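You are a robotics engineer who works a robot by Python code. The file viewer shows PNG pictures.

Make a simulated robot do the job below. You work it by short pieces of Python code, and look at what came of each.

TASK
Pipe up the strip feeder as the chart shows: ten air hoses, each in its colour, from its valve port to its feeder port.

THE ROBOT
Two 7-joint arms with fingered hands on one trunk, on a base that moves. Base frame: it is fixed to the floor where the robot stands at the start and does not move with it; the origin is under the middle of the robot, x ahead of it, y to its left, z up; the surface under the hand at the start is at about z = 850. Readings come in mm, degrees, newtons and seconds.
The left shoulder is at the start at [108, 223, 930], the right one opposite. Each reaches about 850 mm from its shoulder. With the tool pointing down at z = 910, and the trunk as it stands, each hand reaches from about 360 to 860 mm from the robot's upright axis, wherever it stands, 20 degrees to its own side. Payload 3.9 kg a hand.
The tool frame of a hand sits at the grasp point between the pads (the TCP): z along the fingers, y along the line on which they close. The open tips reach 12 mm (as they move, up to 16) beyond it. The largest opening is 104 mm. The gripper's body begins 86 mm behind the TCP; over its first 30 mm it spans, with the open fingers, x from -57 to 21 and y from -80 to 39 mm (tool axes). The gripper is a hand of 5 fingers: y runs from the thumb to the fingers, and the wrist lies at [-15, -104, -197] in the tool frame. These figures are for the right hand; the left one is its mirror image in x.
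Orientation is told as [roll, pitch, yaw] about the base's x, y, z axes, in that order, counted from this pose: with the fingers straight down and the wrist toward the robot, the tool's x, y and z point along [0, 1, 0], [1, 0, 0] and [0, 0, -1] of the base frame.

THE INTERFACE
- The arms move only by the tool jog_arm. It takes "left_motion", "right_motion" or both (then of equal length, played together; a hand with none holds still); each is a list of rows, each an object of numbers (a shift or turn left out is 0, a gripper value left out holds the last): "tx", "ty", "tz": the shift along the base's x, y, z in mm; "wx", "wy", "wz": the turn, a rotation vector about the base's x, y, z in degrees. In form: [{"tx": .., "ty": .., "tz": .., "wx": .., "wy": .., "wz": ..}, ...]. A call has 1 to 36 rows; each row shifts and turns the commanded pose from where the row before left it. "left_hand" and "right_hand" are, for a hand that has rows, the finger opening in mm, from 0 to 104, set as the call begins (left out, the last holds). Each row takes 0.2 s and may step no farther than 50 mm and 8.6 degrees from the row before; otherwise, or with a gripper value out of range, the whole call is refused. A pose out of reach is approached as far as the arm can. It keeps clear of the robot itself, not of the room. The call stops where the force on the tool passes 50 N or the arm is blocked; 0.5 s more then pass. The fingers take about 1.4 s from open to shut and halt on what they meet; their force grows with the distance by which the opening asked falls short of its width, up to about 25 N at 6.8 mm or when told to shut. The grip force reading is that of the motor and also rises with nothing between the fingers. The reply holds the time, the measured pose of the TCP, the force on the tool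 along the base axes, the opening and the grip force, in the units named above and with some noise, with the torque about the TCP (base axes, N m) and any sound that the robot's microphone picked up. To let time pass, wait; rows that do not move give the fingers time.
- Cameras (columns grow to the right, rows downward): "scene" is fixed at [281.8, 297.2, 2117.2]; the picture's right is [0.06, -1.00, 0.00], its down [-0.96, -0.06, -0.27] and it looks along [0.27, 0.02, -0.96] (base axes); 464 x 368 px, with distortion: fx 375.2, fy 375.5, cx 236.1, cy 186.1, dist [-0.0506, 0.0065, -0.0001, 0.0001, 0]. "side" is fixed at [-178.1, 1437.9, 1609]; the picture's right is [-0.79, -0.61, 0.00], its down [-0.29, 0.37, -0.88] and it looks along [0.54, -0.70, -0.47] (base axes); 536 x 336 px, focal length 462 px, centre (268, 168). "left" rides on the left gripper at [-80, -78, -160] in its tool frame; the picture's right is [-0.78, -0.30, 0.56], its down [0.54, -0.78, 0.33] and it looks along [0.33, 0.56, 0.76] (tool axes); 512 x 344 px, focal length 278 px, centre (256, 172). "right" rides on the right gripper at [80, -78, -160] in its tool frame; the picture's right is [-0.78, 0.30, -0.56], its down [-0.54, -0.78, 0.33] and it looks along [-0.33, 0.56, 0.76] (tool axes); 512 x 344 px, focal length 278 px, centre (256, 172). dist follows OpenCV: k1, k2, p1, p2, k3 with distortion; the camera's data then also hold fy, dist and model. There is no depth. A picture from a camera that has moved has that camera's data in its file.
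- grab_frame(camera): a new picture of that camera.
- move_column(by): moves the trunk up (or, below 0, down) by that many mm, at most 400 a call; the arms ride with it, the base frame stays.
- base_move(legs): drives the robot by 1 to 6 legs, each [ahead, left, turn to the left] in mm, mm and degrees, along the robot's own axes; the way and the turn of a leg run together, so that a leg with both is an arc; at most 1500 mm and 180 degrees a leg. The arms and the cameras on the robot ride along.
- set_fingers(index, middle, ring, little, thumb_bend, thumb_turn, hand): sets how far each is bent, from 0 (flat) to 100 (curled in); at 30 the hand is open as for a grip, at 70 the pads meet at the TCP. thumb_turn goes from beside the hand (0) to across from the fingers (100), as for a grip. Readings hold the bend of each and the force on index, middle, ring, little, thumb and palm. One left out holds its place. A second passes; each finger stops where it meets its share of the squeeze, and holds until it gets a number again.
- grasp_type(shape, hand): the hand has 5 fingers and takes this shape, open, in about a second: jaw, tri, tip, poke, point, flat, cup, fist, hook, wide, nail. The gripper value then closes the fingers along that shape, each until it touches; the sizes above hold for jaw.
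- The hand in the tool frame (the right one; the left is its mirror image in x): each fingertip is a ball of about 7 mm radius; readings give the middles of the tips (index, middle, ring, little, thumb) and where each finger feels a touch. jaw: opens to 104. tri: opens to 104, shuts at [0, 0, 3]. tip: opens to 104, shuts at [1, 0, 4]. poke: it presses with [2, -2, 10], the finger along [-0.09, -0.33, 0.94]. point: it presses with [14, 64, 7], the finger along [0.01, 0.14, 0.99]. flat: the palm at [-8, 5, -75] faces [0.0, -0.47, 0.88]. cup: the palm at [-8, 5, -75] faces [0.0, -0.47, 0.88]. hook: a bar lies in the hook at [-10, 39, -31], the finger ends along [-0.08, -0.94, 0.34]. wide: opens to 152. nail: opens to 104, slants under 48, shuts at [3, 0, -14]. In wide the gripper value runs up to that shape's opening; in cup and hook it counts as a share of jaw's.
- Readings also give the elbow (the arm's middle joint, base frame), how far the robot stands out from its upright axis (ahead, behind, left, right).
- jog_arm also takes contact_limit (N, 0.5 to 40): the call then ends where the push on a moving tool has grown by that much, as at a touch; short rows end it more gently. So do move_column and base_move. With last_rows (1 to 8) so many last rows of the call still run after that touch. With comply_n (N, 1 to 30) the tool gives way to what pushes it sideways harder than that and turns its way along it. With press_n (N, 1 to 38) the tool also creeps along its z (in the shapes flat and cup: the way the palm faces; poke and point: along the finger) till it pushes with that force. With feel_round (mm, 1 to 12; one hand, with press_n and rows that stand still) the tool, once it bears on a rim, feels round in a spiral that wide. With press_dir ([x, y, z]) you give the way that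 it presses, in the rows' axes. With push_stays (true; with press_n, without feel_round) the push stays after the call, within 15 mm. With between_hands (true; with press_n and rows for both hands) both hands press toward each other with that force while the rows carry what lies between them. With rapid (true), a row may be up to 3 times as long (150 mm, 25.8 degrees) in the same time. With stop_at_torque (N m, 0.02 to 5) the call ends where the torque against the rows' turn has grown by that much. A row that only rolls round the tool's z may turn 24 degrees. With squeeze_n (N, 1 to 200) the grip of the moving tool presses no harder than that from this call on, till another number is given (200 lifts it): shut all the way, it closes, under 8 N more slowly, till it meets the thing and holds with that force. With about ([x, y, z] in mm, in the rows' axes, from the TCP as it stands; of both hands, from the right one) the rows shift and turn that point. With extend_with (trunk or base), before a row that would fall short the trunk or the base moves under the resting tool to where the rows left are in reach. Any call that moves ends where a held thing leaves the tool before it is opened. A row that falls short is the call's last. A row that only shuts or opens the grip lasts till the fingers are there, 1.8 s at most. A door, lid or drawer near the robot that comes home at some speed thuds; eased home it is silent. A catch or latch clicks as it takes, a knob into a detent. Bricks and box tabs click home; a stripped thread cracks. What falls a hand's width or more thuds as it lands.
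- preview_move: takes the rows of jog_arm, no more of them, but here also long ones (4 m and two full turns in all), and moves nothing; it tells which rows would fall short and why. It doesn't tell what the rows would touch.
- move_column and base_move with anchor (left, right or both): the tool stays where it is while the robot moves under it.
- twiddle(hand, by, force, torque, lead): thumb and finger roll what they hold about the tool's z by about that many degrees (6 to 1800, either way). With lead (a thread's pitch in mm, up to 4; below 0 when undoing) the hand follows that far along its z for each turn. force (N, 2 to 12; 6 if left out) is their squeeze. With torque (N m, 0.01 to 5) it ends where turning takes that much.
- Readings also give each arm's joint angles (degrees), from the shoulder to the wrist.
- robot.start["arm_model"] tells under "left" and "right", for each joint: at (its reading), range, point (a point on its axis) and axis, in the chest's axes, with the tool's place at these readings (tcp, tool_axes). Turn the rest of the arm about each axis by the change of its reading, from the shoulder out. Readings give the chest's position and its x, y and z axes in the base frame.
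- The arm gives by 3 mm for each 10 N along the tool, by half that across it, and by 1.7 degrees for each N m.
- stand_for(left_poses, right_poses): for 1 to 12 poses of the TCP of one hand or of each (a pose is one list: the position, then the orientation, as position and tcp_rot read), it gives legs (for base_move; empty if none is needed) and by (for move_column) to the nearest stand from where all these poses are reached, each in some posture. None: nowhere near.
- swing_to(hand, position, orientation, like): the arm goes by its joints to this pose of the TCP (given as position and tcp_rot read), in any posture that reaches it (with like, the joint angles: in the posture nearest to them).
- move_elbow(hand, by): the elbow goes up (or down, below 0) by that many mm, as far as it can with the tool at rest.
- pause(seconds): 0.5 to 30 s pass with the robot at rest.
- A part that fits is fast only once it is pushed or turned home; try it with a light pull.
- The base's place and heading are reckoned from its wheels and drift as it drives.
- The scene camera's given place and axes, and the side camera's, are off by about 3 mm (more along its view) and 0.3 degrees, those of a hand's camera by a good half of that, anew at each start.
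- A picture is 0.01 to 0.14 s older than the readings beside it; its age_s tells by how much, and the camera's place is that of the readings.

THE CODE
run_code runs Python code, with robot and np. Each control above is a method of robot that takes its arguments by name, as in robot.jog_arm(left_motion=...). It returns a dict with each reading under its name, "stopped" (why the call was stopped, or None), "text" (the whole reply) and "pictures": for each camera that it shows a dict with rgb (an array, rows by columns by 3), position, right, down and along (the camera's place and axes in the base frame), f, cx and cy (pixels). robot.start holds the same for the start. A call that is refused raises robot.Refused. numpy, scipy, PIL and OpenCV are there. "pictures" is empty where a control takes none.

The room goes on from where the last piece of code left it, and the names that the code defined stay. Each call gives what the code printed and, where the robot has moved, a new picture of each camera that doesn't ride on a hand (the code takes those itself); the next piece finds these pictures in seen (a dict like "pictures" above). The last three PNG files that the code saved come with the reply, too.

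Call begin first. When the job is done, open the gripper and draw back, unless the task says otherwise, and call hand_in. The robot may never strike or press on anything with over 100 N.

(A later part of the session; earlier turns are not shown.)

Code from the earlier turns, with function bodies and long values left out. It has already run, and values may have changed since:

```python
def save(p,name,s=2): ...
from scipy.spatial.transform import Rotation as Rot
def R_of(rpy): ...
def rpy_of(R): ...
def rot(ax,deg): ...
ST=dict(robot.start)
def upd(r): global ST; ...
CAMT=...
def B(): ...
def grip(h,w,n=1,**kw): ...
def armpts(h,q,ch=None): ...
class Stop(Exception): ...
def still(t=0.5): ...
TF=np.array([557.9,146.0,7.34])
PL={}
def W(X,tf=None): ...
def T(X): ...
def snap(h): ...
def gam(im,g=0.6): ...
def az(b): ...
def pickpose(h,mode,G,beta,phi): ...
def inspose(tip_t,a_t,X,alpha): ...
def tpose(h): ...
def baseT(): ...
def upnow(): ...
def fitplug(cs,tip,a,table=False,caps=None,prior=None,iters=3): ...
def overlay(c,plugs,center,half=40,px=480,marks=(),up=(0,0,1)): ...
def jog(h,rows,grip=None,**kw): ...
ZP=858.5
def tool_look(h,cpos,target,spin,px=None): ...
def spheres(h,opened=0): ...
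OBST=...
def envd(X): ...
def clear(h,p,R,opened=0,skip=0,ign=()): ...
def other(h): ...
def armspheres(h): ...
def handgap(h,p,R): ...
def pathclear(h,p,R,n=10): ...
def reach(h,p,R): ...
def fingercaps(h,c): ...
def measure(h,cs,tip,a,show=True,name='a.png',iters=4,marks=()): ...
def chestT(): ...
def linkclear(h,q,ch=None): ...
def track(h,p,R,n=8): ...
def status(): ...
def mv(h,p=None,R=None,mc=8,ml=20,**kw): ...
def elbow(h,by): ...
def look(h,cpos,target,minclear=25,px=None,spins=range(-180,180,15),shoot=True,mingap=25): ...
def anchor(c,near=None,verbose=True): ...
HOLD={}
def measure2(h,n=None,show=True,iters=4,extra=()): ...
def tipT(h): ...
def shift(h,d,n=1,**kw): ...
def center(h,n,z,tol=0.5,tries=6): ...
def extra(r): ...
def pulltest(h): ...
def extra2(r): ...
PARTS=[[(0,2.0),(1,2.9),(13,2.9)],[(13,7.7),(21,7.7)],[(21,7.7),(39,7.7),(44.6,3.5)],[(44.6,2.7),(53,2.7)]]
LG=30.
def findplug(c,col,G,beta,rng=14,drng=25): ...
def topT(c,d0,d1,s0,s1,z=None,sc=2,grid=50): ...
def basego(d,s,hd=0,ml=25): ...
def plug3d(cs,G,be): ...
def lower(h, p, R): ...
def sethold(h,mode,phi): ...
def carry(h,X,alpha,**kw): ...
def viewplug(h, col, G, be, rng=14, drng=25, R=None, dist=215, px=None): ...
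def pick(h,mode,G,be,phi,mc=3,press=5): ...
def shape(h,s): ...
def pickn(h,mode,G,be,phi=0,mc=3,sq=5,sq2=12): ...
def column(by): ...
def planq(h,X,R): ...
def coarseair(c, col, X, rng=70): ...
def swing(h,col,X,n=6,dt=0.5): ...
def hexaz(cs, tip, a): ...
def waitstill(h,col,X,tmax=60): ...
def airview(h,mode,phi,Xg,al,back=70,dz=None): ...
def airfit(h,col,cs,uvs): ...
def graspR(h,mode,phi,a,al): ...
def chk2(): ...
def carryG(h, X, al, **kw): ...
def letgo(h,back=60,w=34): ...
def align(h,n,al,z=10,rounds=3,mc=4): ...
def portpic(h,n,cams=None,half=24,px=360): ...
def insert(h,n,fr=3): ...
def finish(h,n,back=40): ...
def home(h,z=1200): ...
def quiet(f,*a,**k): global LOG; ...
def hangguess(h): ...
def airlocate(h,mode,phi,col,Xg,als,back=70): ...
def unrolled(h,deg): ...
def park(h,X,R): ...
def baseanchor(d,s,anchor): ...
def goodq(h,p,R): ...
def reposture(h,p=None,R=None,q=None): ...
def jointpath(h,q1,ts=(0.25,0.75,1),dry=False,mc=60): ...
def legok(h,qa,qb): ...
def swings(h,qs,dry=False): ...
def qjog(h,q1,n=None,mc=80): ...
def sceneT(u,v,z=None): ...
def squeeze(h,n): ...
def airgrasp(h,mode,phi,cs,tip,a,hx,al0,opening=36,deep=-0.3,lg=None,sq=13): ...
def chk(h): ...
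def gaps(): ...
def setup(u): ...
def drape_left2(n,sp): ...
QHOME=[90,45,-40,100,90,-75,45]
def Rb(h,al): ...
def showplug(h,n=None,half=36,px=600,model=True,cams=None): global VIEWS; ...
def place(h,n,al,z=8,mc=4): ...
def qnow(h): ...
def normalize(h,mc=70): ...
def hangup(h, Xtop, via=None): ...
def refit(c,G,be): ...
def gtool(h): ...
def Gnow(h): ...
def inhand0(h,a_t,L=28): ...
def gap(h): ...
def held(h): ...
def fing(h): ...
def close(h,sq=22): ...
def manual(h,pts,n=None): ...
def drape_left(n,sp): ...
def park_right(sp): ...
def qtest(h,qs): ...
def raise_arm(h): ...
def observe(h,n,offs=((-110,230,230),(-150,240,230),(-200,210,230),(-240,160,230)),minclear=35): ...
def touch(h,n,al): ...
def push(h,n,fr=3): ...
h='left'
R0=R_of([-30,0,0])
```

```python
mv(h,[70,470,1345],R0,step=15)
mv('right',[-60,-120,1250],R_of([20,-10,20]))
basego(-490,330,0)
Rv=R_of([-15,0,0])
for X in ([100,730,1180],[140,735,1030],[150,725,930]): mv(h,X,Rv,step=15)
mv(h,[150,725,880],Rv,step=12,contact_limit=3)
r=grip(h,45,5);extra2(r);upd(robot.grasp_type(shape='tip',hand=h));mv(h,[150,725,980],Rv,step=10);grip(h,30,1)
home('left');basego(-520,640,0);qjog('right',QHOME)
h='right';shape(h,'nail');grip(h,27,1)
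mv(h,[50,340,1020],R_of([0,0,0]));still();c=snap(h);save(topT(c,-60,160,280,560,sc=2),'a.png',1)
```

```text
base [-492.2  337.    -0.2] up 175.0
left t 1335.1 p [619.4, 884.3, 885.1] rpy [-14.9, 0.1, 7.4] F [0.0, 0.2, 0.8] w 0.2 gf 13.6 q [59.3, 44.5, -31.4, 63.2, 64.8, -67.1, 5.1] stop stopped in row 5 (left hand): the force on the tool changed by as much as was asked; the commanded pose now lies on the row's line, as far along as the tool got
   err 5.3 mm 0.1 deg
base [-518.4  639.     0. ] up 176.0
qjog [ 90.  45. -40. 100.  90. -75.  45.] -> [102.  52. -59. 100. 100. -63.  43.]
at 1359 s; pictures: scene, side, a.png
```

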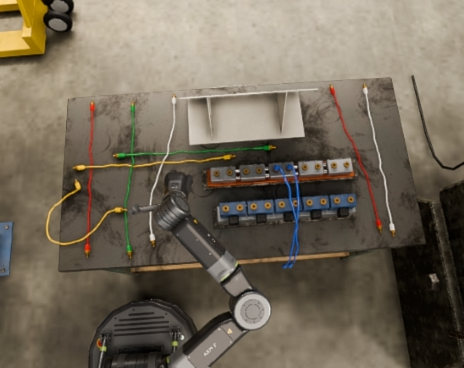

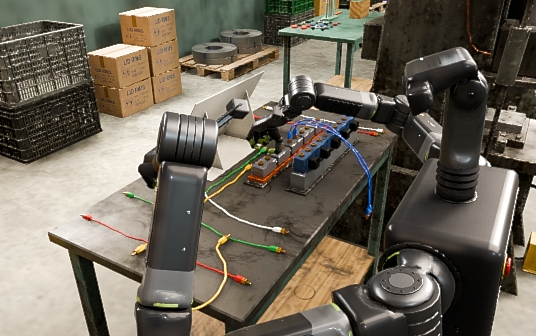

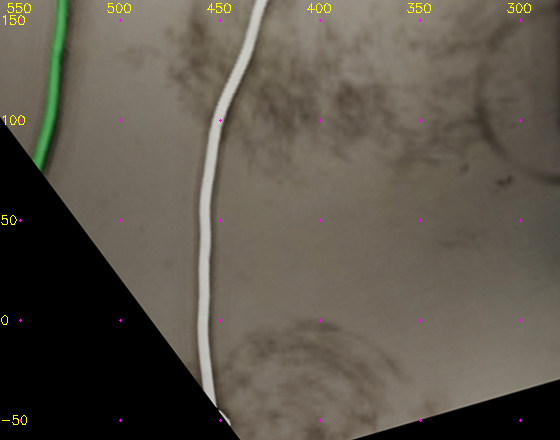

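```python
import inspect, time
status()
```

```text
save (p, name, s=2)
ray (p, u, v)
onz (p, u, v, z)
proj (p, X)
tri (obs)
R_of (rpy)
rpy_of (R)
rot (ax, deg)
upd (r)
pose (h)
mkrows (p0, R0, p1, R1, step=40, ang=7.5, nmin=1)
brief (h)
goto (h, p=None, R=None, step=40, ang=7.5, grip=None, quiet=False, **kw)
prev (h, p, R)
cam (h)
virt (p, target=None, f=500, W=1000, H=700, up=(0, 0, 1), al=None)
trunk ()
_rv (a, t)
orth (M)
fk (h, q, full=False)
chest_now ()
chest_at (x, y, hd, up)
ik (h, p, R, ch, q0, it=60, mid=0.02)
ikbest (h, p, R, ch, n=8, seed=0, allsol=False)
tool_for_cam (h, cpos, target, spin)
cam_for_tool (h, p, R)
handpts (h)
plane_img (p, O, U, V, W, H, s)
chart (c, corners)
B ()
Rb (h, al)
grip (h, w, n=1, **kw)
top (p, C, half=50, s=6, z=None, grid=10, lab=True)
snap (h)
toolview (c, h, U, V, O=(0, 0, 0), ur=(-160, 100), vr=(-260, 30), s=3.5, g=20)
armpts (h, q, ch=None)
swingq (h, q)
go (h, p=None, R=None, quiet=True, step=40, ang=7.5, grip=None, **kw)
still (t=0.5)
handmask (h, uv)
findhole (c, X, search=6, thr=0.75)
corrected (c, k)
portmodel (x)
W (X, tf=None)
T (X)
port (n)
ncc (a, b)
gam (im, g=0.6)
az (b)
sgn (h, mode)
pickpose (h, mode, G, beta, phi)
nominal (h, mode, phi, L=28)
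inspose (tip_t, a_t, X, alpha)
RW (R)
tpose (h)
got (h, p=None, R=None, **kw)
baseT ()
upnow ()
flipq (q)
ikT (h, p, R, bs, up, seeds=([110, 50, -70, 100, 90, -70, 60], [70, 40, -40, 80, 100, -30, 90], [120, 60, -80, 90, 60, -80, -30]))
gob (h, p, rpy, **kw)
elb (h)
lineplane (c, a, b)
basego (d, s, hd=0, ml=25)
reloc (cs, search=9, apply=True, names=None)
perp (a)
hulls (c, tip, a)
sdpoly (H, U, V)
caps_mask (c, caps, U, V)
fitplug (cs, tip, a, table=False, caps=None, prior=None, iters=3)
scores (rgb, col)
coarse (c, col, G, beta, rng=14, drng=25)
overlay (c, plugs, center, half=40, px=480, marks=(), up=(0, 0, 1))
findplug (c, col, G, beta, rng=14, drng=25)
settle (h, p, R, n=5, tol=0.7)
jog (h, rows, grip=None, **kw)
Gnow (h)
fing (h)
tool_look (h, cpos, target, spin, px=None)
spheres (h, opened=0)
boxd (X, lo, hi)
envd (X)
clear (h, p, R, opened=0, skip=0, ign=())
other (h)
armspheres (h)
handgap (h, p, R)
pathclear (h, p, R, n=10)
reach (h, p, R)
look (h, cpos, target, minclear=25, px=None, spins=range(-180, 180, 15), shoot=True, mingap=25)
fingercaps (h, c)
inhand0 (h, a_t, L=28)
measure (h, cs, tip, a, show=True, name='a.png', iters=4, marks=())
chestT ()
linkclear (h, q, ch=None)
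track (h, p, R, n=8)
status ()
mv (h, p=None, R=None, mc=8, ml=20, **kw)
elbow (h, by)
anchor (c, near=None, verbose=True)
measure2 (h, n=None, show=True, iters=4, extra=())
tipT (h)
shift (h, d, n=1, **kw)
center (h, n, z, tol=0.5, tries=6)
extra (r)
pulltest (h)
extra2 (r)
topT (c, d0, d1, s0, s1, z=None, sc=2, grid=50)
plug3d (cs, G, be)
close (h, sq=22)
lower (h, p, R)
sethold (h, mode, phi)
carry (h, X, alpha, **kw)
held (h)
chk (h)
pick (h, mode, G, be, phi, mc=3, press=5)
viewplug (h, col, G, be, rng=14, drng=25, R=None, dist=215, px=None)
shape (h, s)
column (by)
planq (h, X, R)
coarseair (c, col, X, rng=70)
swing (h, col, X, n=6, dt=0.5)
hexaz (cs, tip, a)
waitstill (h, col, X, tmax=60)
airview (h, mode, phi, Xg, al, back=70, dz=None)
airfit (h, col, cs, uvs)
graspR (h, mode, phi, a, al)
airgrasp (h, mode, phi, cs, tip, a, hx, al0, opening=36, deep=-0.3, lg=None, sq=13)
chk2 ()
carryG (h, X, al, **kw)
letgo (h, back=60, w=34)
align (h, n, al, z=10, rounds=3, mc=4)
portpic (h, n, cams=None, half=24, px=360)
insert (h, n, fr=3)
finish (h, n, back=40)
home (h, z=1200)
quiet (f, *a, **k)
hangguess (h)
airlocate (h, mode, phi, col, Xg, als, back=70)
park (h, X, R)
unrolled (h, deg)
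baseanchor (d, s, anchor)
observe (h, n, offs=((-110, 230, 230), (-150, 240, 230), (-200, 210, 230), (-240, 160, 230)), minclear=35)
goodq (h, p, R)
reposture (h, p=None, R=None, q=None)
jointpath (h, q1, ts=(0.25, 0.75, 1), dry=False, mc=60)
legok (h, qa, qb)
swings (h, qs, dry=False)
qjog (h, q1, n=None, mc=80)
sceneT (u, v, z=None)
squeeze (h, n)
gap (h)
gaps ()
setup (u)
drape_left (n, sp)
drape_left2 (n, sp)
park_right (sp)
showplug (h, n=None, half=36, px=600, model=True, cams=None)
manual (h, pts, n=None)
place (h, n, al, z=8, mc=4)
qnow (h)
normalize (h, mc=70)
hangup (h, Xtop, via=None)
refit (c, G, be)
gtool (h)
qtest (h, qs)
raise_arm (h)
touch (h, n, al)
push (h, n, fr=3)
left [ -92.1  846.4 1201.1] elbow [-262.3 1104.5 1102. ] hand (344.2, 'table', 5) links (344, 'pillar', 0) q [  83   48  -21  113   85 -102   46]
right [  49.6  339.9 1019.6] elbow [-294.4  154.2 1139.2] hand (109.9, 'valve', 5) links (203, 'valve', 6) q [ 97  58 -77  97  69 -76  40]
at 1359 s; pictures: none, as the robot has not moved
```

```python
sc=robot.grab_frame(camera='scene')['pictures']['scene'];sd=robot.grab_frame(camera='side')['pictures']['side']
save(sc['rgb'],'a.png',2);save(sd['rgb'],'b.png',2)
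```

```text
at 1359 s; pictures: a.png, b.png
```

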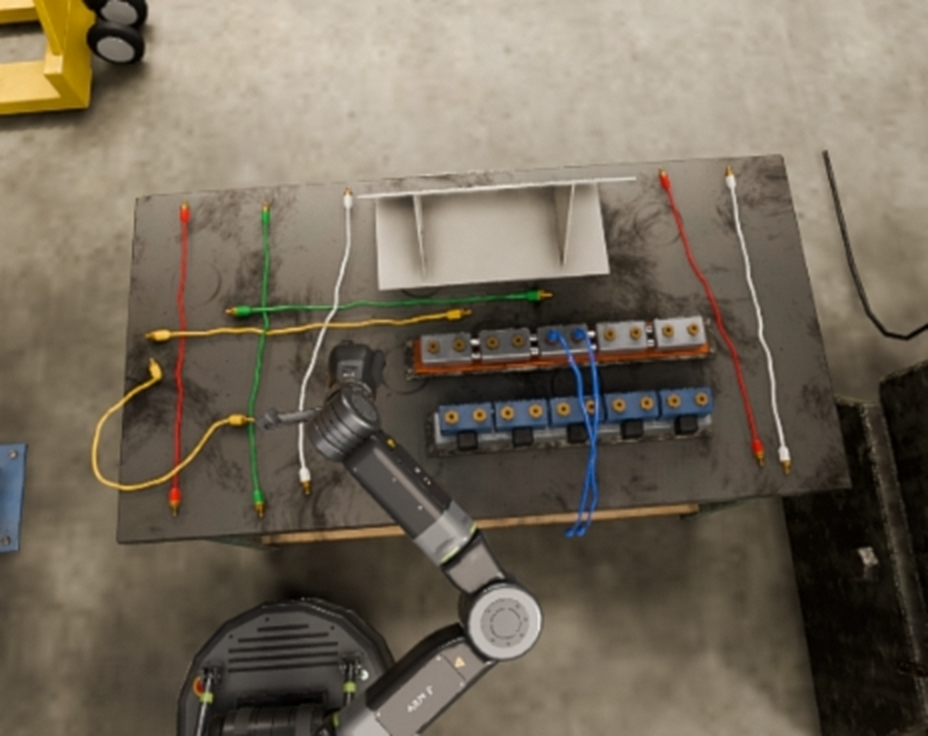

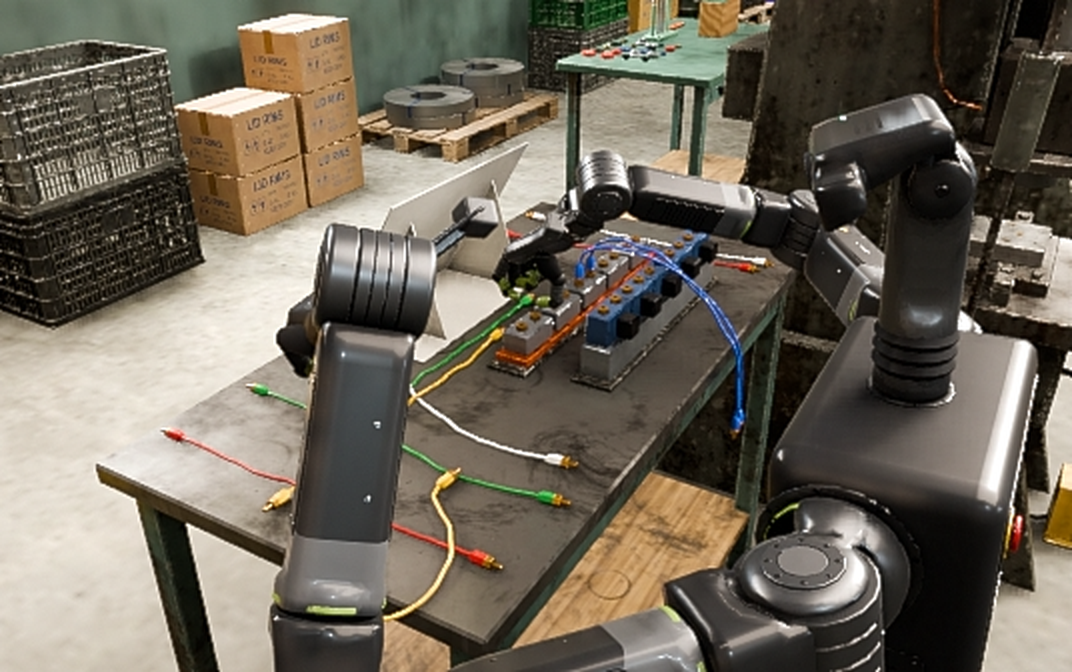

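```python
G0=sceneT(118,210);print(G0, baseT(), upnow())
R=pickpose('right','b',G0,-90,0)[1]
h='right';px=(150,240)
dv=CAMT[h]['R']@np.array([(px[0]-256)/278,(px[1]-172)/278,1]);dv/=np.linalg.norm(dv)
for dd in np.arange(215,420,10):
    p=np.array([G0[0],G0[1],ZP])-R@(CAMT[h]['p']+dv*dd)
    if clear(h,p,R,8)[0]>30: break
print(p,dd)
mv(h,p,R);still();c=snap(h)
save(gam(c['rgb']),'b.png',1.5)
save(gam(topT(c,G0[0]-60,G0[0]+60,G0[1]-70,G0[1]+70,sc=5,grid=10),0.7),'a.png',1);status()
```

```text
[ 40.2 572.1 858.5] [-518.4  639.     0. ] 171.0
[ 68.6 525.1 905.1] 215
left [ -92.5  845.5 1201.2] elbow [-266.1 1104.8 1101.4] hand (344.1, 'table', 5) links (343, 'pillar', 0) q [  83   48  -21  114   85 -102   46]
right [ 69.7 526.7 902.2] elbow [-203.7  255.3 1095. ] hand (39.2, 'table', 0) links (143, 'sol', 0) q [ 87  33 -84  94  50 -74  65]
at 1361 s; pictures: scene, side, b.png, a.png
```

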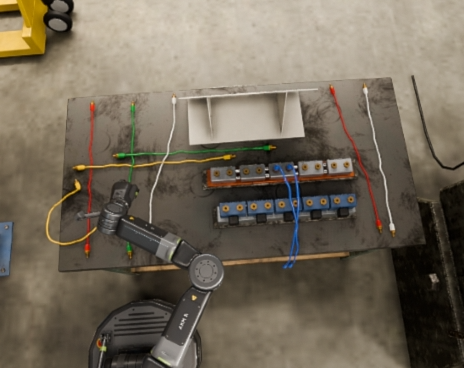

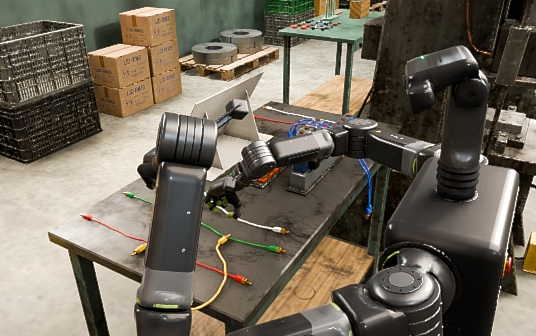

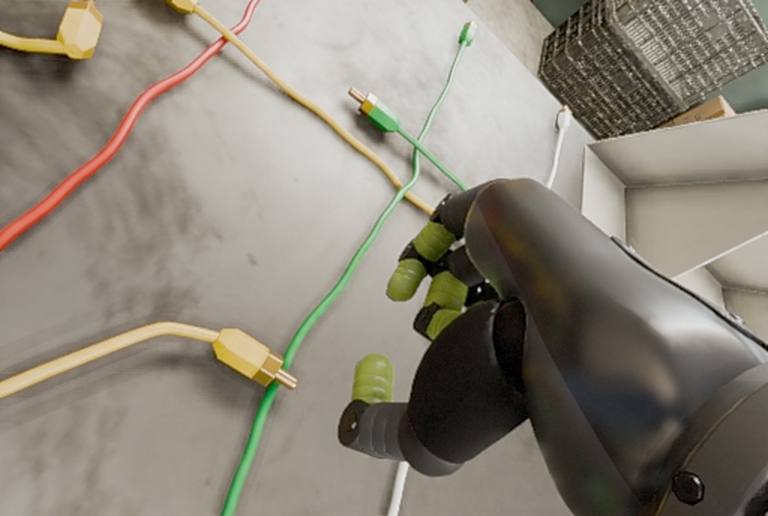

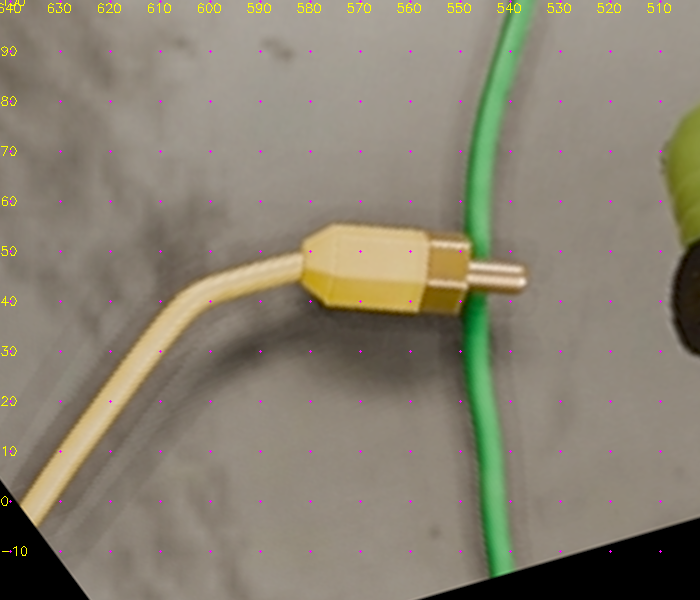

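```python
c1=c
mv('right',tpose('right')[0]+[70,-40,25]);still();c2=snap('right')
G,be,ov=refit(c1,[46.5,566.5],-93)
tip,a=fitplug([c1,c2],W(np.array([G[0],G[1],ZP])+LG*az(be)),az(be+TF[2]),iters=4)
print(T(tip-LG*a),rot('z',-TF[2])@a)
save(np.hstack([overlay(k,[(tip,a)],tip-22*a,px=400)['ov'] for k in (c1,c2)]),'a.png',1)
```

```text
G [ 46.5 567.3 858.5] beta -93.6
[ 45.9 567.  860.5] [-0.1 -1.  -0. ]
at 1362 s; pictures: scene, side, a.png
```

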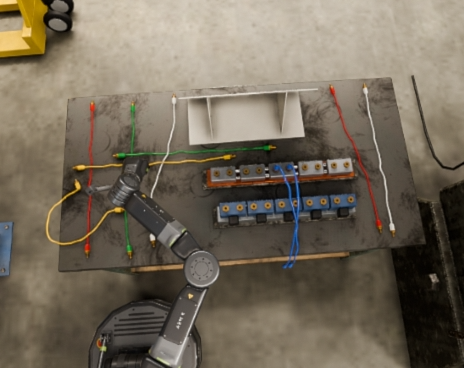

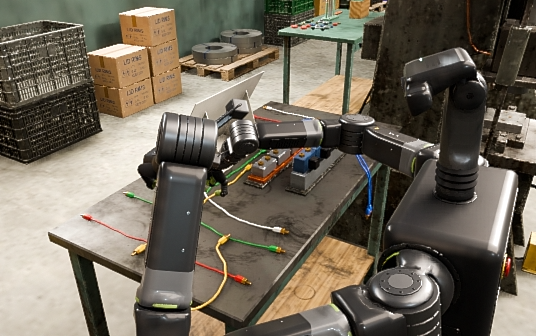

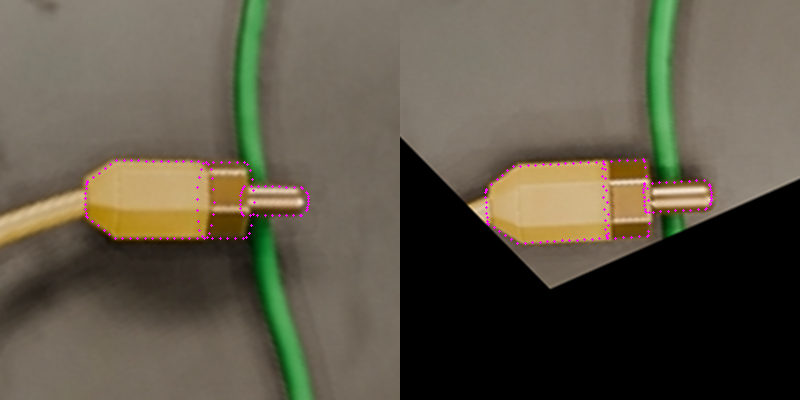

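```python
ok=quiet(pickn,'right','b',[46,567],-93.6,0);print(ok);print(LOG[-420:])
if ok:
    c=snap('right');save(overlay(c,[],W(Gnow('right')),half=45,px=400)['ov'],'a.png',1)
```

```text
True
2.7]
  gap 26.9 gf 4.5 ff [6.8, 0.0, 0.0, 0.0, 4.7, 0.0] tips [2.8, 12.1, -14.0]  [3.0, -14.8, -15.4] G [ 46.4 567.1 856.8] F [0.6, -0.2, 4.0]
  gap 26.6 gf 5.0 ff [4.4, 0.1, 0.0, 0.0, 4.2, 0.0] tips [2.8, 12.1, -14.0]  [4.3, -14.4, -15.2] G [ 44.8 566.8 880.2] F [-0.1, 0.4, 0.3]
  gap 25.4 gf 11.9 ff [9.7, 0.0, 0.0, 0.0, 9.6, 0.1] tips [3.8, 10.9, -13.6]  [4.3, -14.4, -15.2] G [ 44.4 567.3 880.2] F [-0.2, 0.0, 0.4]
at 1374 s; pictures: scene, side, a.png
```

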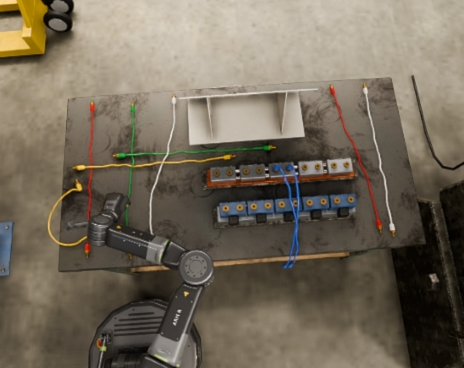

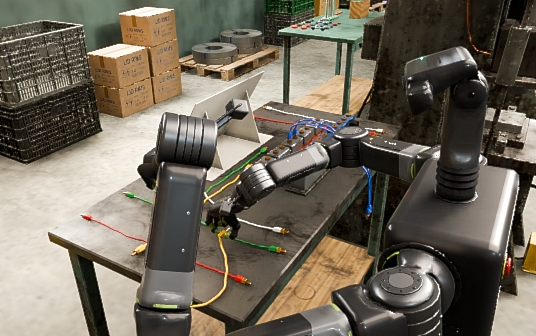

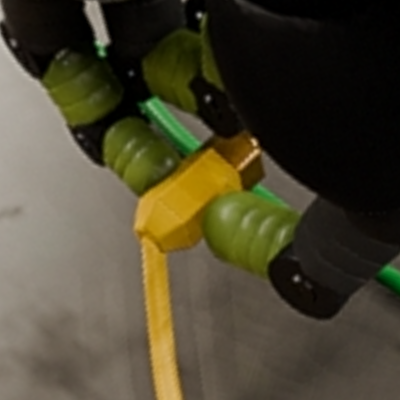

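```python
b=baseT();print(b,upnow())
hangup('right',[b[0]+520,b[1]-170,1500]);fing('right');status()
Xg=hangguess('right');print(Xg)
still(8)
```

```text
[-518.4  639.     0. ] 172.0
  gap 24.5 gf 12.1 ff [9.4, 0.0, 0.0, 0.0, 9.7, 0.0] tips [2.6, 10.0, -13.5]  [4.3, -14.4, -15.2] G [   1.4  467.9 1498. ] F [-0.1, 0.2, 0.3]
left [ -90.8  845.5 1201.6] elbow [-262.9 1103.  1100.5] hand (344.5, 'table', 5) links (344, 'pillar', 0) q [  83   48  -21  113   85 -102   46]
right [  13.7  461.1 1493.2] elbow [-277.9  267.5 1330.4] hand (383.6, 'chart', 0) links (373, 'sol', 0) q [137  31 -69  82  52 -81  17]
[  1.5 500.8 983. ]
at 1392 s; pictures: scene, side
```

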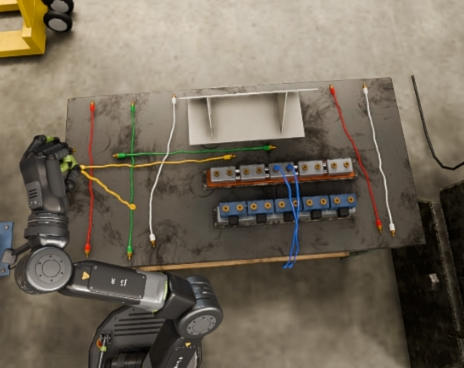

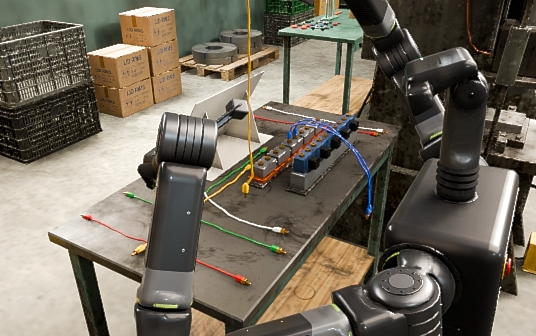

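```python
print(ST['left_shape'])
cs,tip,a,hx,ims=airlocate('left','b',44,'yellow',Xg,(-100,-55))
save(np.hstack(ims),'a.png',1);status()
```

```text
tip
  air G [  2.2 478.  984.9] axis [0.03, -0.0, -1.0] tri [0.7, 0.7] hex 50 (2.9)
left [-44.1 549.3 962.2] elbow [-250.5  850.1  899.4] hand (100.4, 'table', 0) links (69, 'table', 0) q [  48    0  -57  116   -6 -103  109]
right [  13.7  458.3 1492.6] elbow [-280.8  267.9 1331.8] hand (383.5, 'chart', 0) links (371, 'sol', 0) q [137  31 -69  82  52 -81  17]
at 1413 s; pictures: scene, side, a.png
```

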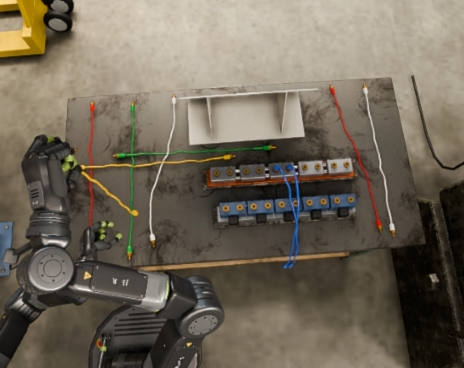

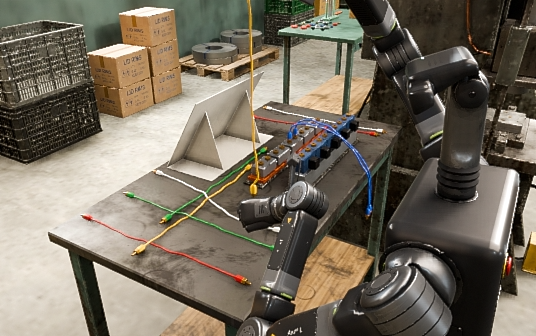

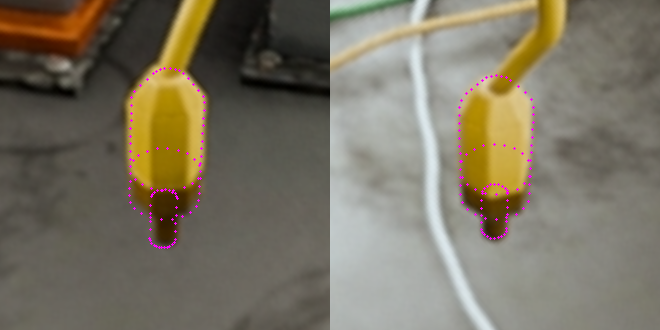

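```python
ok,ims=airgrasp('left','b',44,cs,tip,a,hx,-85)
print(ok);save(np.hstack(ims),'a.png',1);status()
```

```text
al -100 correction [-0.3  0.5 -0.4]
  gap 23.5 gf 13.3 ff [12.0, 0.1, 0.1, 0.1, 12.1, 0.0] tips [-0.8, 11.2, 4.3]  [-0.2, -12.3, 3.1] G [  1.8 479.6 986.7] F [-0.9, 0.3, -0.7]
True
left [  2.8 482.5 989. ] elbow [-201.5  887.   968.8] hand (127.4, 'table', 5) links (102, 'table', 0) q [ 63   7 -52  94  43 -65  71]
right [  13.4  458.5 1492.7] elbow [-278.5  266.4 1331. ] hand (383.8, 'chart', 0) links (370, 'sol', 0) q [137  31 -69  82  52 -82  17]
at 1425 s; pictures: scene, side, a.png
```

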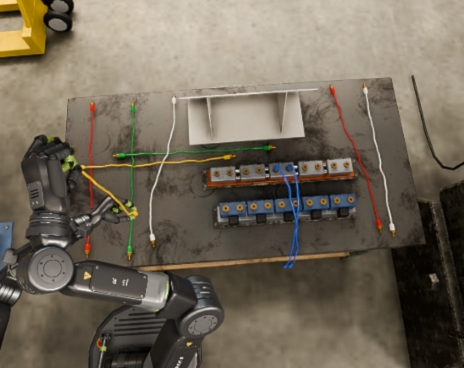

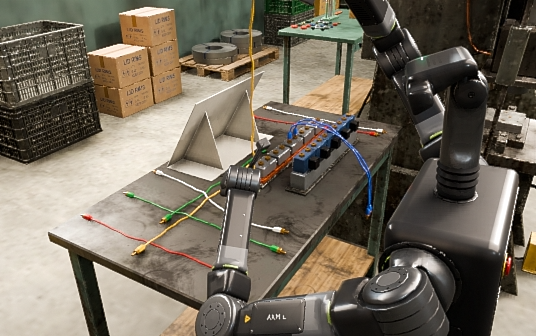

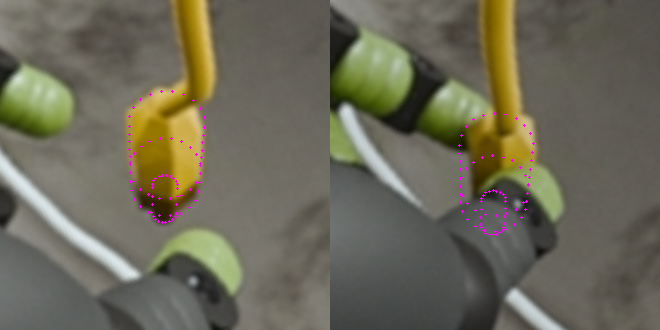

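```python
sp=95
drape_left('G',sp);status()
c=snap('left');save(gam(c['rgb']),'a.png',1.5)
```

```text
base [-587.5  137.7    0.4] up 168.0
  gaps 22.9 13.7 22.8 11.6
left [135.8  78.3 991.9] elbow [-240.8  352.8 1042.4] hand (51.8, 'plugF', 5) links (87, 'valve', 6) q [ 77   0 -40  45  54 -53  43]
right [-218.6  114.   837.5] elbow [-625.9 -217.7  834. ] hand (44.3, 'table', 2) links (212, 'table', 7) q [-13  25 -29 119 -38  -2 141]
at 1446 s; pictures: scene, side, a.png
```

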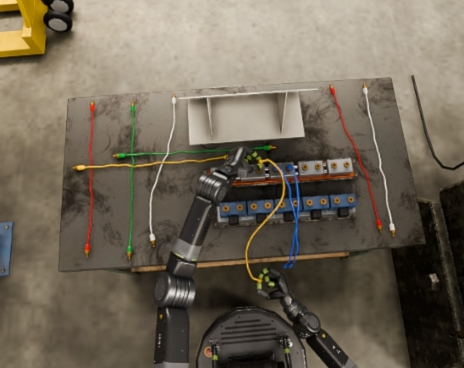

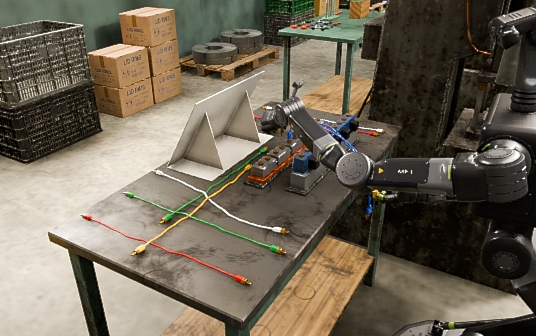

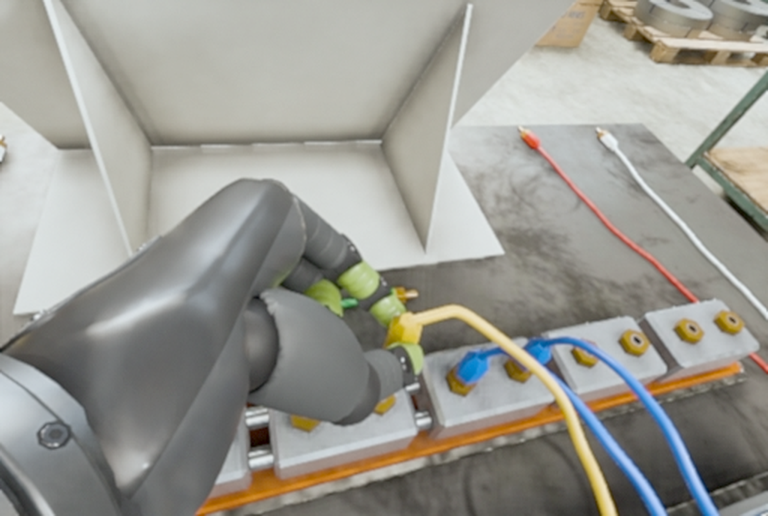

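```python
park('right',[-198,sp+5,775],Rb('right',72));chk('left')
mv('right',[-245,sp-70,900],Rb('right',75));raise_arm('right');chk('left');gaps();status()
```

```text
parked None [-196.3  102.1  774.4]
qjog [ 15.  15. -15. 130.  50. -30.  60.] -> [ 30.  41. -40. 130. -14. -18. 141.]
qjog [ 65.  25. -28. 112.  70. -60.  50.] -> [ 130.   46. -114.  113.   78.   -1.   82.]
  gaps 22.9 13.1 50.9 0.1
left [136.2  78.4 992.3] elbow [-239.8  355.1 1043.8] hand (52.0, 'plugF', 5) links (87, 'valve', 6) q [ 77   1 -41  46  56 -53  44]
right [-109.   153.1 1182.2] elbow [-346.1 -306.7 1258.6] hand (211.8, 'valve', 15) links (192, 'wheel', 0) q [ 130   46 -114  113   78   -1   82]
at 1460 s; pictures: scene, side
```

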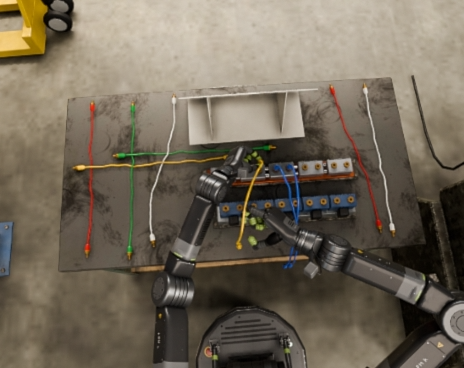

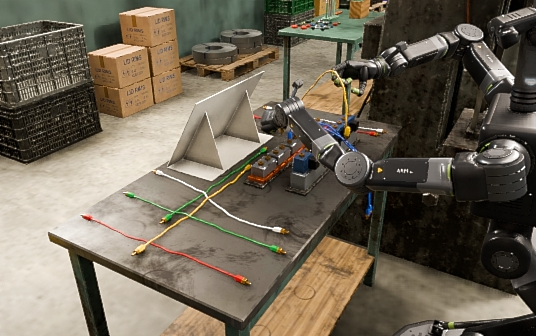

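```python
c=snap('right');cl=snap('left');save(gam(np.hstack([cl['rgb'],c['rgb']])),'a.png',1.4)
save(seen['side']['rgb'][30:200,250:480],'b.png',4)
print(ST['right_fingertips'],ST['right_finger forces'],rpy_of(tpose('right')[1]),np.round(tpose('right')[1],2))
```

```text
[[2.0, 24.7, -14.1], [-9.3, -4.3, -46.9], [-25.3, -6.7, -55.7], [-36.0, -8.0, -62.5], [2.0, -26.2, -14.5]] [0.0, 0.0, 0.0, 0.0, 0.1, 0.0] [ 55.  -27.1  19. ] [[-0.5  0.8 -0. ]
 [ 0.4  0.3  0.9]
 [ 0.7  0.5 -0.5]]
at 1463 s; pictures: a.png, b.png
```

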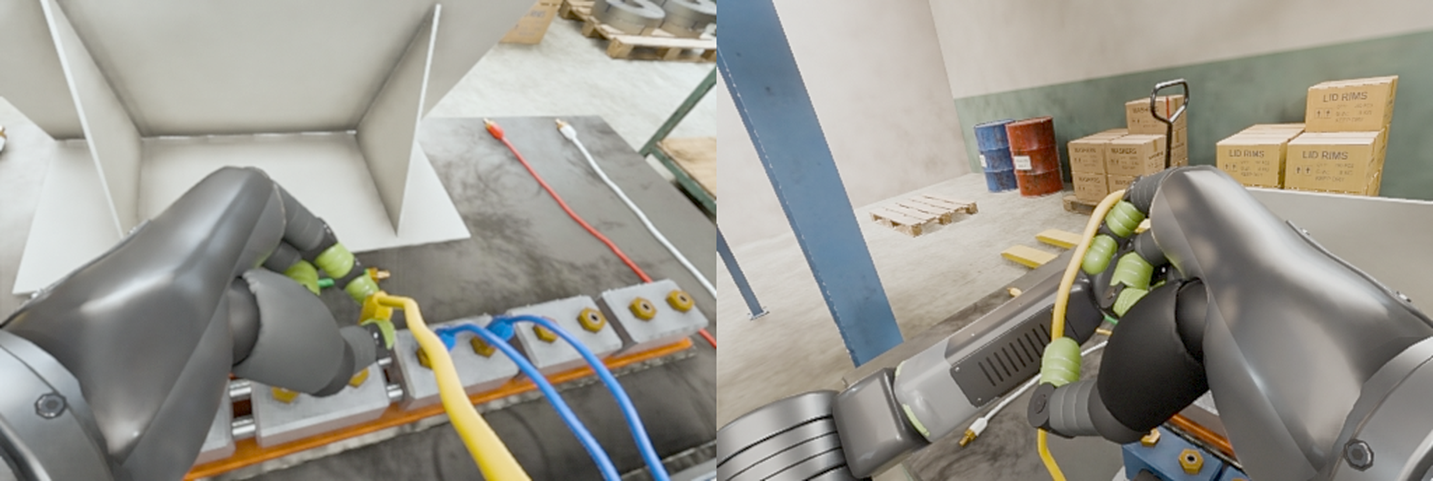

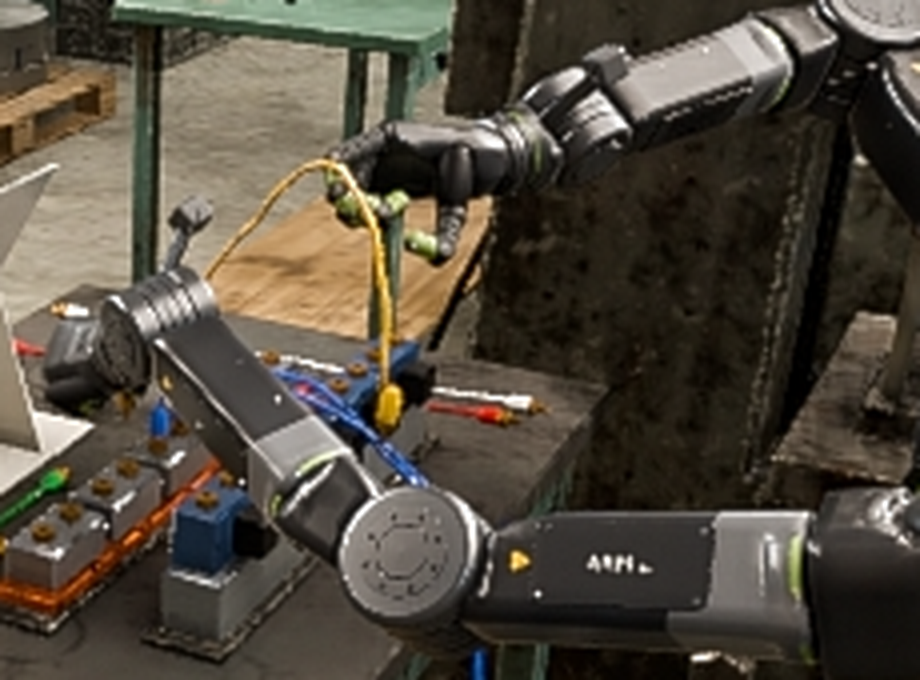

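```python
R=tpose('right')[1]
mv('right',[-185,135,1090],R,step=20);chk('left')
mv('right',[-215,125,990],R,step=20);chk('left');status();gaps()
c=snap('right');cl=snap('left');save(gam(np.hstack([cl['rgb'],c['rgb']])),'a.png',1.2)
```

```text
left [136.   78.4 992.2] elbow [-238.7  355.  1044.1] hand (51.9, 'plugF', 5) links (86, 'valve', 6) q [ 77   1 -41  46  56 -53  44]
right [-213.4  126.1  992.1] elbow [-401.8 -361.1 1028.9] hand (115.6, 'sol', 14) links (144, 'guard', 0) q [ 60  61 -73 135  20 -15  98]
  gaps 22.9 13.2 50.9 0.0
at 1469 s; pictures: scene, side, a.png
```

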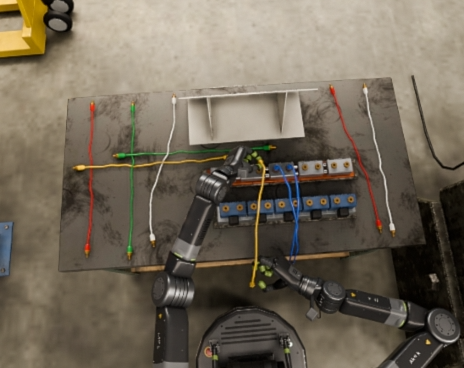

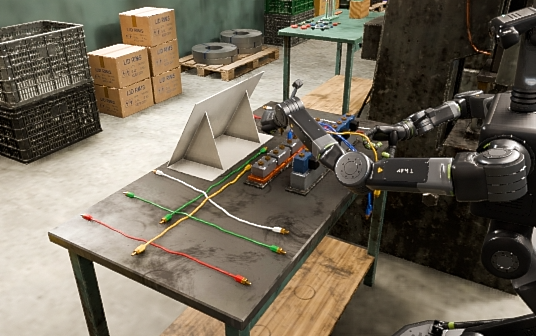

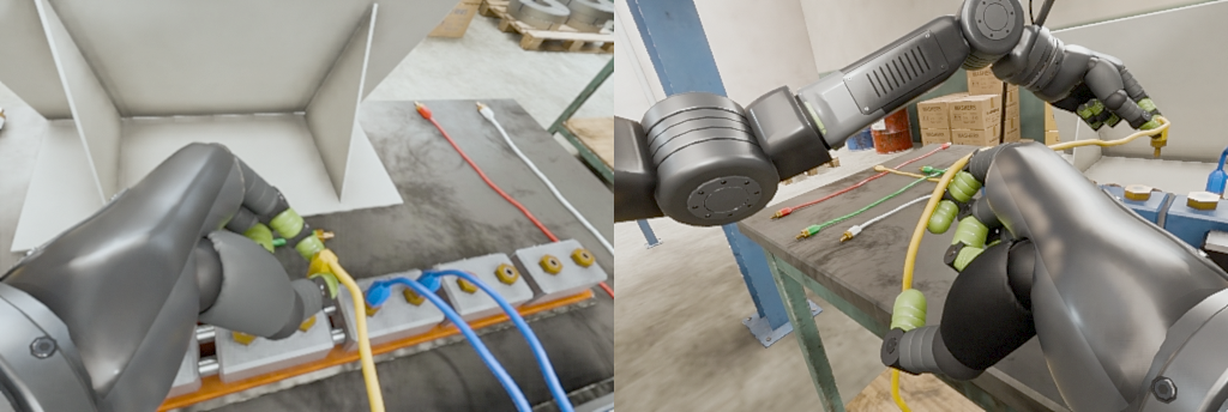

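```python
R2=rot('x',-20)@R;print(np.round(R2[:,2],2))
mv('right',[-230,105,935],R2,step=15);chk('left')
mv('right',[-250,40,925],R2,step=15);chk('left');status();gaps()
c=snap('right');cl=snap('left');save(gam(np.hstack([cl['rgb'],c['rgb']])),'a.png',1.2)
```

```text
[-0.   0.6 -0.8]
left [135.9  78.6 992.1] elbow [-240.   355.9 1044.9] hand (52.1, 'plugF', 5) links (86, 'valve', 6) q [ 77   1 -41  46  56 -53  44]
right [-250.3   41.   927.1] elbow [-465.6 -403.3 1102. ] hand (109.9, 'table', 14) links (102, 'guard', 0) q [ 82  77 -99 141  41 -16  70]
  gaps 23.2 13.2 51.1 0.1
at 1473 s; pictures: scene, side, a.png
```

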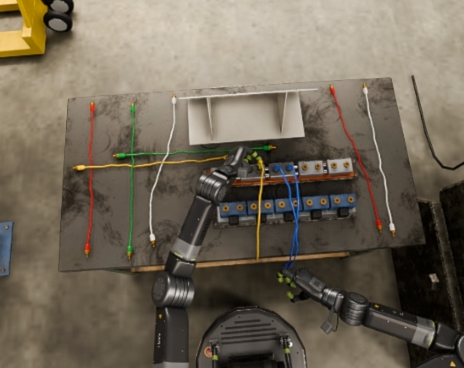

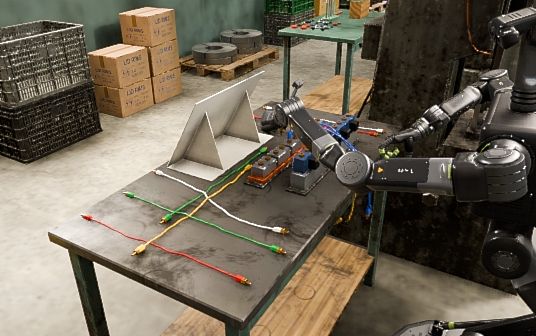

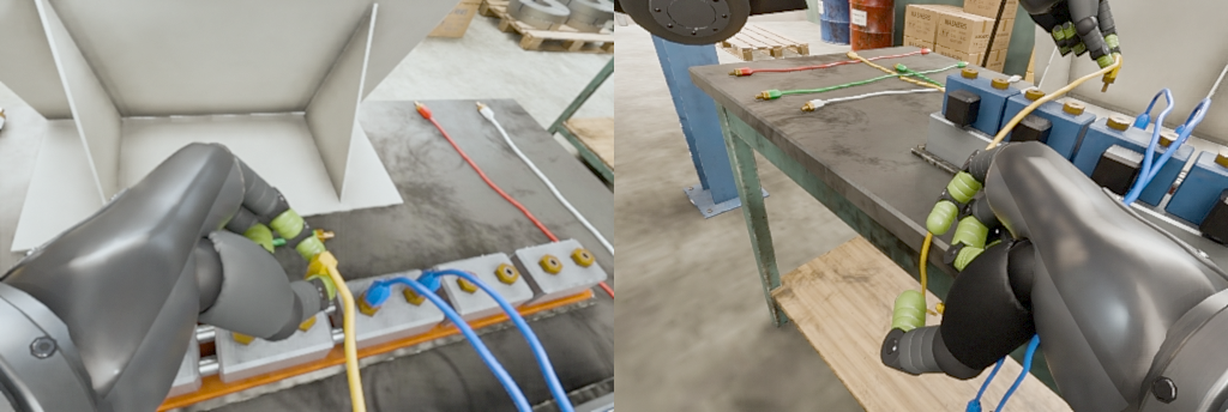

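```python
mv('right',[-250,20,1060],R2,step=25);status()
Rn=R_of([25,-25,15]);print(np.round(Rn,2))
mv('right',[-110,-20,1130],Rn,step=25);status()
elbow('right',-150);status()
```

```text
left [135.8  78.4 992.3] elbow [-240.   355.9 1044.9] hand (52.1, 'plugF', 5) links (86, 'valve', 6) q [ 77   1 -41  46  56 -53  44]
right [-249.1   18.4 1059.5] elbow [-494.2 -410.6 1137.9] hand (189.5, 'sol', 14) links (94, 'guard', 0) q [106  83 -90 142  94 -31  43]
[[-0.4  0.9  0.3]
 [ 0.8  0.2  0.5]
 [ 0.4  0.4 -0.8]]
left [136.1  78.  992.1] elbow [-236.   356.4 1047.1] hand (51.7, 'plugF', 5) links (87, 'valve', 6) q [ 77   1 -42  45  56 -52  43]
right [-110.   -19.8 1131. ] elbow [-432.2 -387.8 1177.5] hand (168.8, 'sol', 5) links (118, 'guard', 0) q [116  70 -91 123  80 -40  54]
elbow right [-363.1 -335.7 1026.2] None
left [135.7  77.9 992.4] elbow [-239.9  355.6 1043.1] hand (51.8, 'plugF', 0) links (89, 'valve', 6) q [ 78   1 -42  46  56 -53  44]
right [-110.5  -19.6 1131.2] elbow [-363.1 -335.7 1026.2] hand (169.1, 'sol', 5) links (182, 'guard', 0) q [ 62  51 -22 124  70 -73  43]
at 1481 s; pictures: scene, side
```

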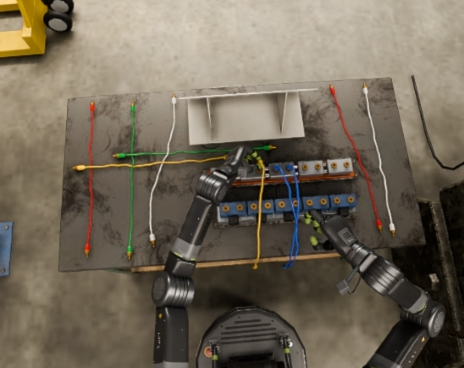

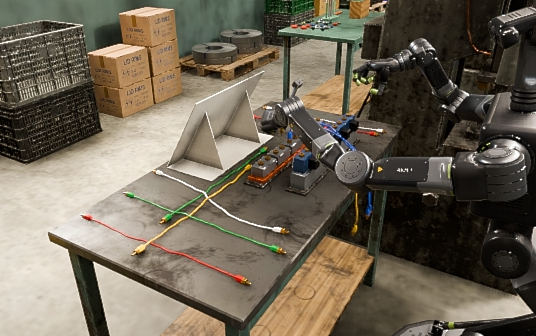

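```python
print(OBST, PARTS)
carry('left',PL['G']+[0,0,16],-88,step=12);chk('left');gaps()
```

```text
{'table': ([-145, -468, 800], [500, 777, 851]), 'valve': ([-22, -232, 851], [22, 232, 971]), 'sol': ([-52, -195, 915], [-20, 195, 960]), 'vplate': ([-42, -255, 851], [42, 255, 858]), 'feeder': ([112, -245, 851], [158, 245, 917]), 'fbase': ([100, -275, 851], [170, 275, 878]), 'cbase': ([268, -105, 851], [470, 325, 858]), 'guard': ([-530, -660, 600], [-430, -575, 1400]), 'press': ([-760, -1300, 0], [250, -690, 2200]), 'pillar': ([-60, 1460, 0], [240, 1740, 3000]), 'wheel': ([-720, -800, 1250], [-180, -570, 1900])} [[(0, 2.0), (1, 2.9), (13, 2.9)], [(13, 7.7), (21, 7.7)], [(21, 7.7), (39, 7.7), (44.6, 3.5)], [(44.6, 2.7), (53, 2.7)]]
  gaps 23.8 13.0 51.1 0.0
at 1484 s; pictures: scene, side
```

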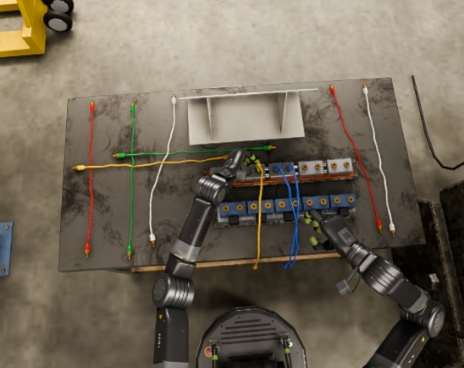

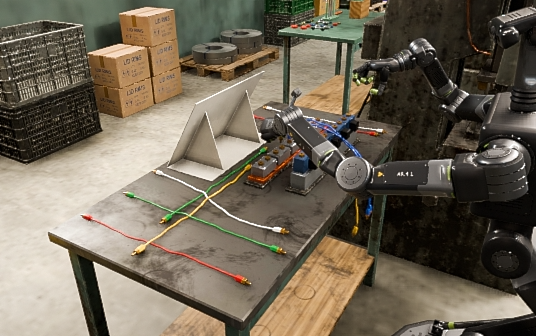

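```python
def vsearch(h,X,azs,els,dists,minclear=40,mingap=30,pxs=((120,200),(150,130),(90,150),(190,80),(130,260),(300,60))):
    # az: 0 = from the near side, + = toward the observer's own side
    p0,R0=tpose(h);sg=-1 if h=='right' else 1;C=[];O=armspheres(other(h));Sx=spheres(h)
    for i,(dd,a_,e_) in enumerate([(dd,a_,e_) for dd in dists for a_ in azs for e_ in els]):
        ar,er=np.radians([a_,e_]);cp=np.array(X,float)+dd*np.array([-np.cos(ar)*np.cos(er),sg*np.sin(ar)*np.cos(er),np.sin(er)])
        for px in pxs:
            pxx=px if h=='right' else (512-px[0],px[1])
            for sp in range(-90,91,15):
                p,R=tool_look(h,cp,X,sp,pxx);ang=np.degrees(Rot.from_matrix(R@R0.T).magnitude())
                if ang>110: continue
                Y=p+Sx[:,:3]@R.T
                if (np.linalg.norm(Y[:,None]-O[None,:,:3],axis=-1)-Sx[:,3,None]-O[None,:,3]).min()<mingap: continue
                if clear(h,p,R)[0]<minclear: continue
                C.append((dd*0.5+abs(a_-azs[0])*1.0+abs(e_-els[0])*1.5+ang*0.25,dd,a_,e_,px,sp,p,R))
    C.sort(key=lambda a:a[0]);n=0
    for cst,dd,a_,e_,px,sp,p,R in C[:150]:
        lk,q=track(h,p,R,5)
        if lk[0]<35: continue
        Xq,Rq=armpts(h,q,chestT())[:2]
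        if np.linalg.norm(Xq-p)>3: continue
        cl,gap=pathclear(h,p,R)
        if cl[0]<min(minclear-10,clear(h,p0,R0)[0]) or gap<min(mingap-8,handgap(h,p0,R0)-1): continue
        n+=1
        if reach(h,p,R): print('view',h,dd,a_,e_,px,sp,'tcp',p,cl,gap,lk,np.round(q));return p,R
        if n>12: break
    raise Stop('no view %d'%len(C))
t0=time.time()
X=PL['G']+[0,0,20]
V1=vsearch('right',X,(10,20,30),(30,35,42),(230,260,300,340));print(time.time()-t0)
V2=vsearch('right',X,(75,65),(30,38,45),(230,260,300,340));print(time.time()-t0)
```

```text
view right 230 10 30 (130, 260) -45 tcp [ 131.3   37.4 1019.9] (45.9, 'plugF', 5) 49 (61, 'sol', 7) [ 60.  26. -42.  84.  27. -30.  13.]
4.339205503463745
Traceback (most recent call last):
  File "code164", line 30, in <module>
    V2=vsearch('right',X,(75,65),(30,38,45),(230,260,300,340));print(time.time()-t0)
  File "code164", line 26, in vsearch
    raise Stop('no view %d'%len(C))
Stop: no view 758
at 1484 s; pictures: scene, side
```

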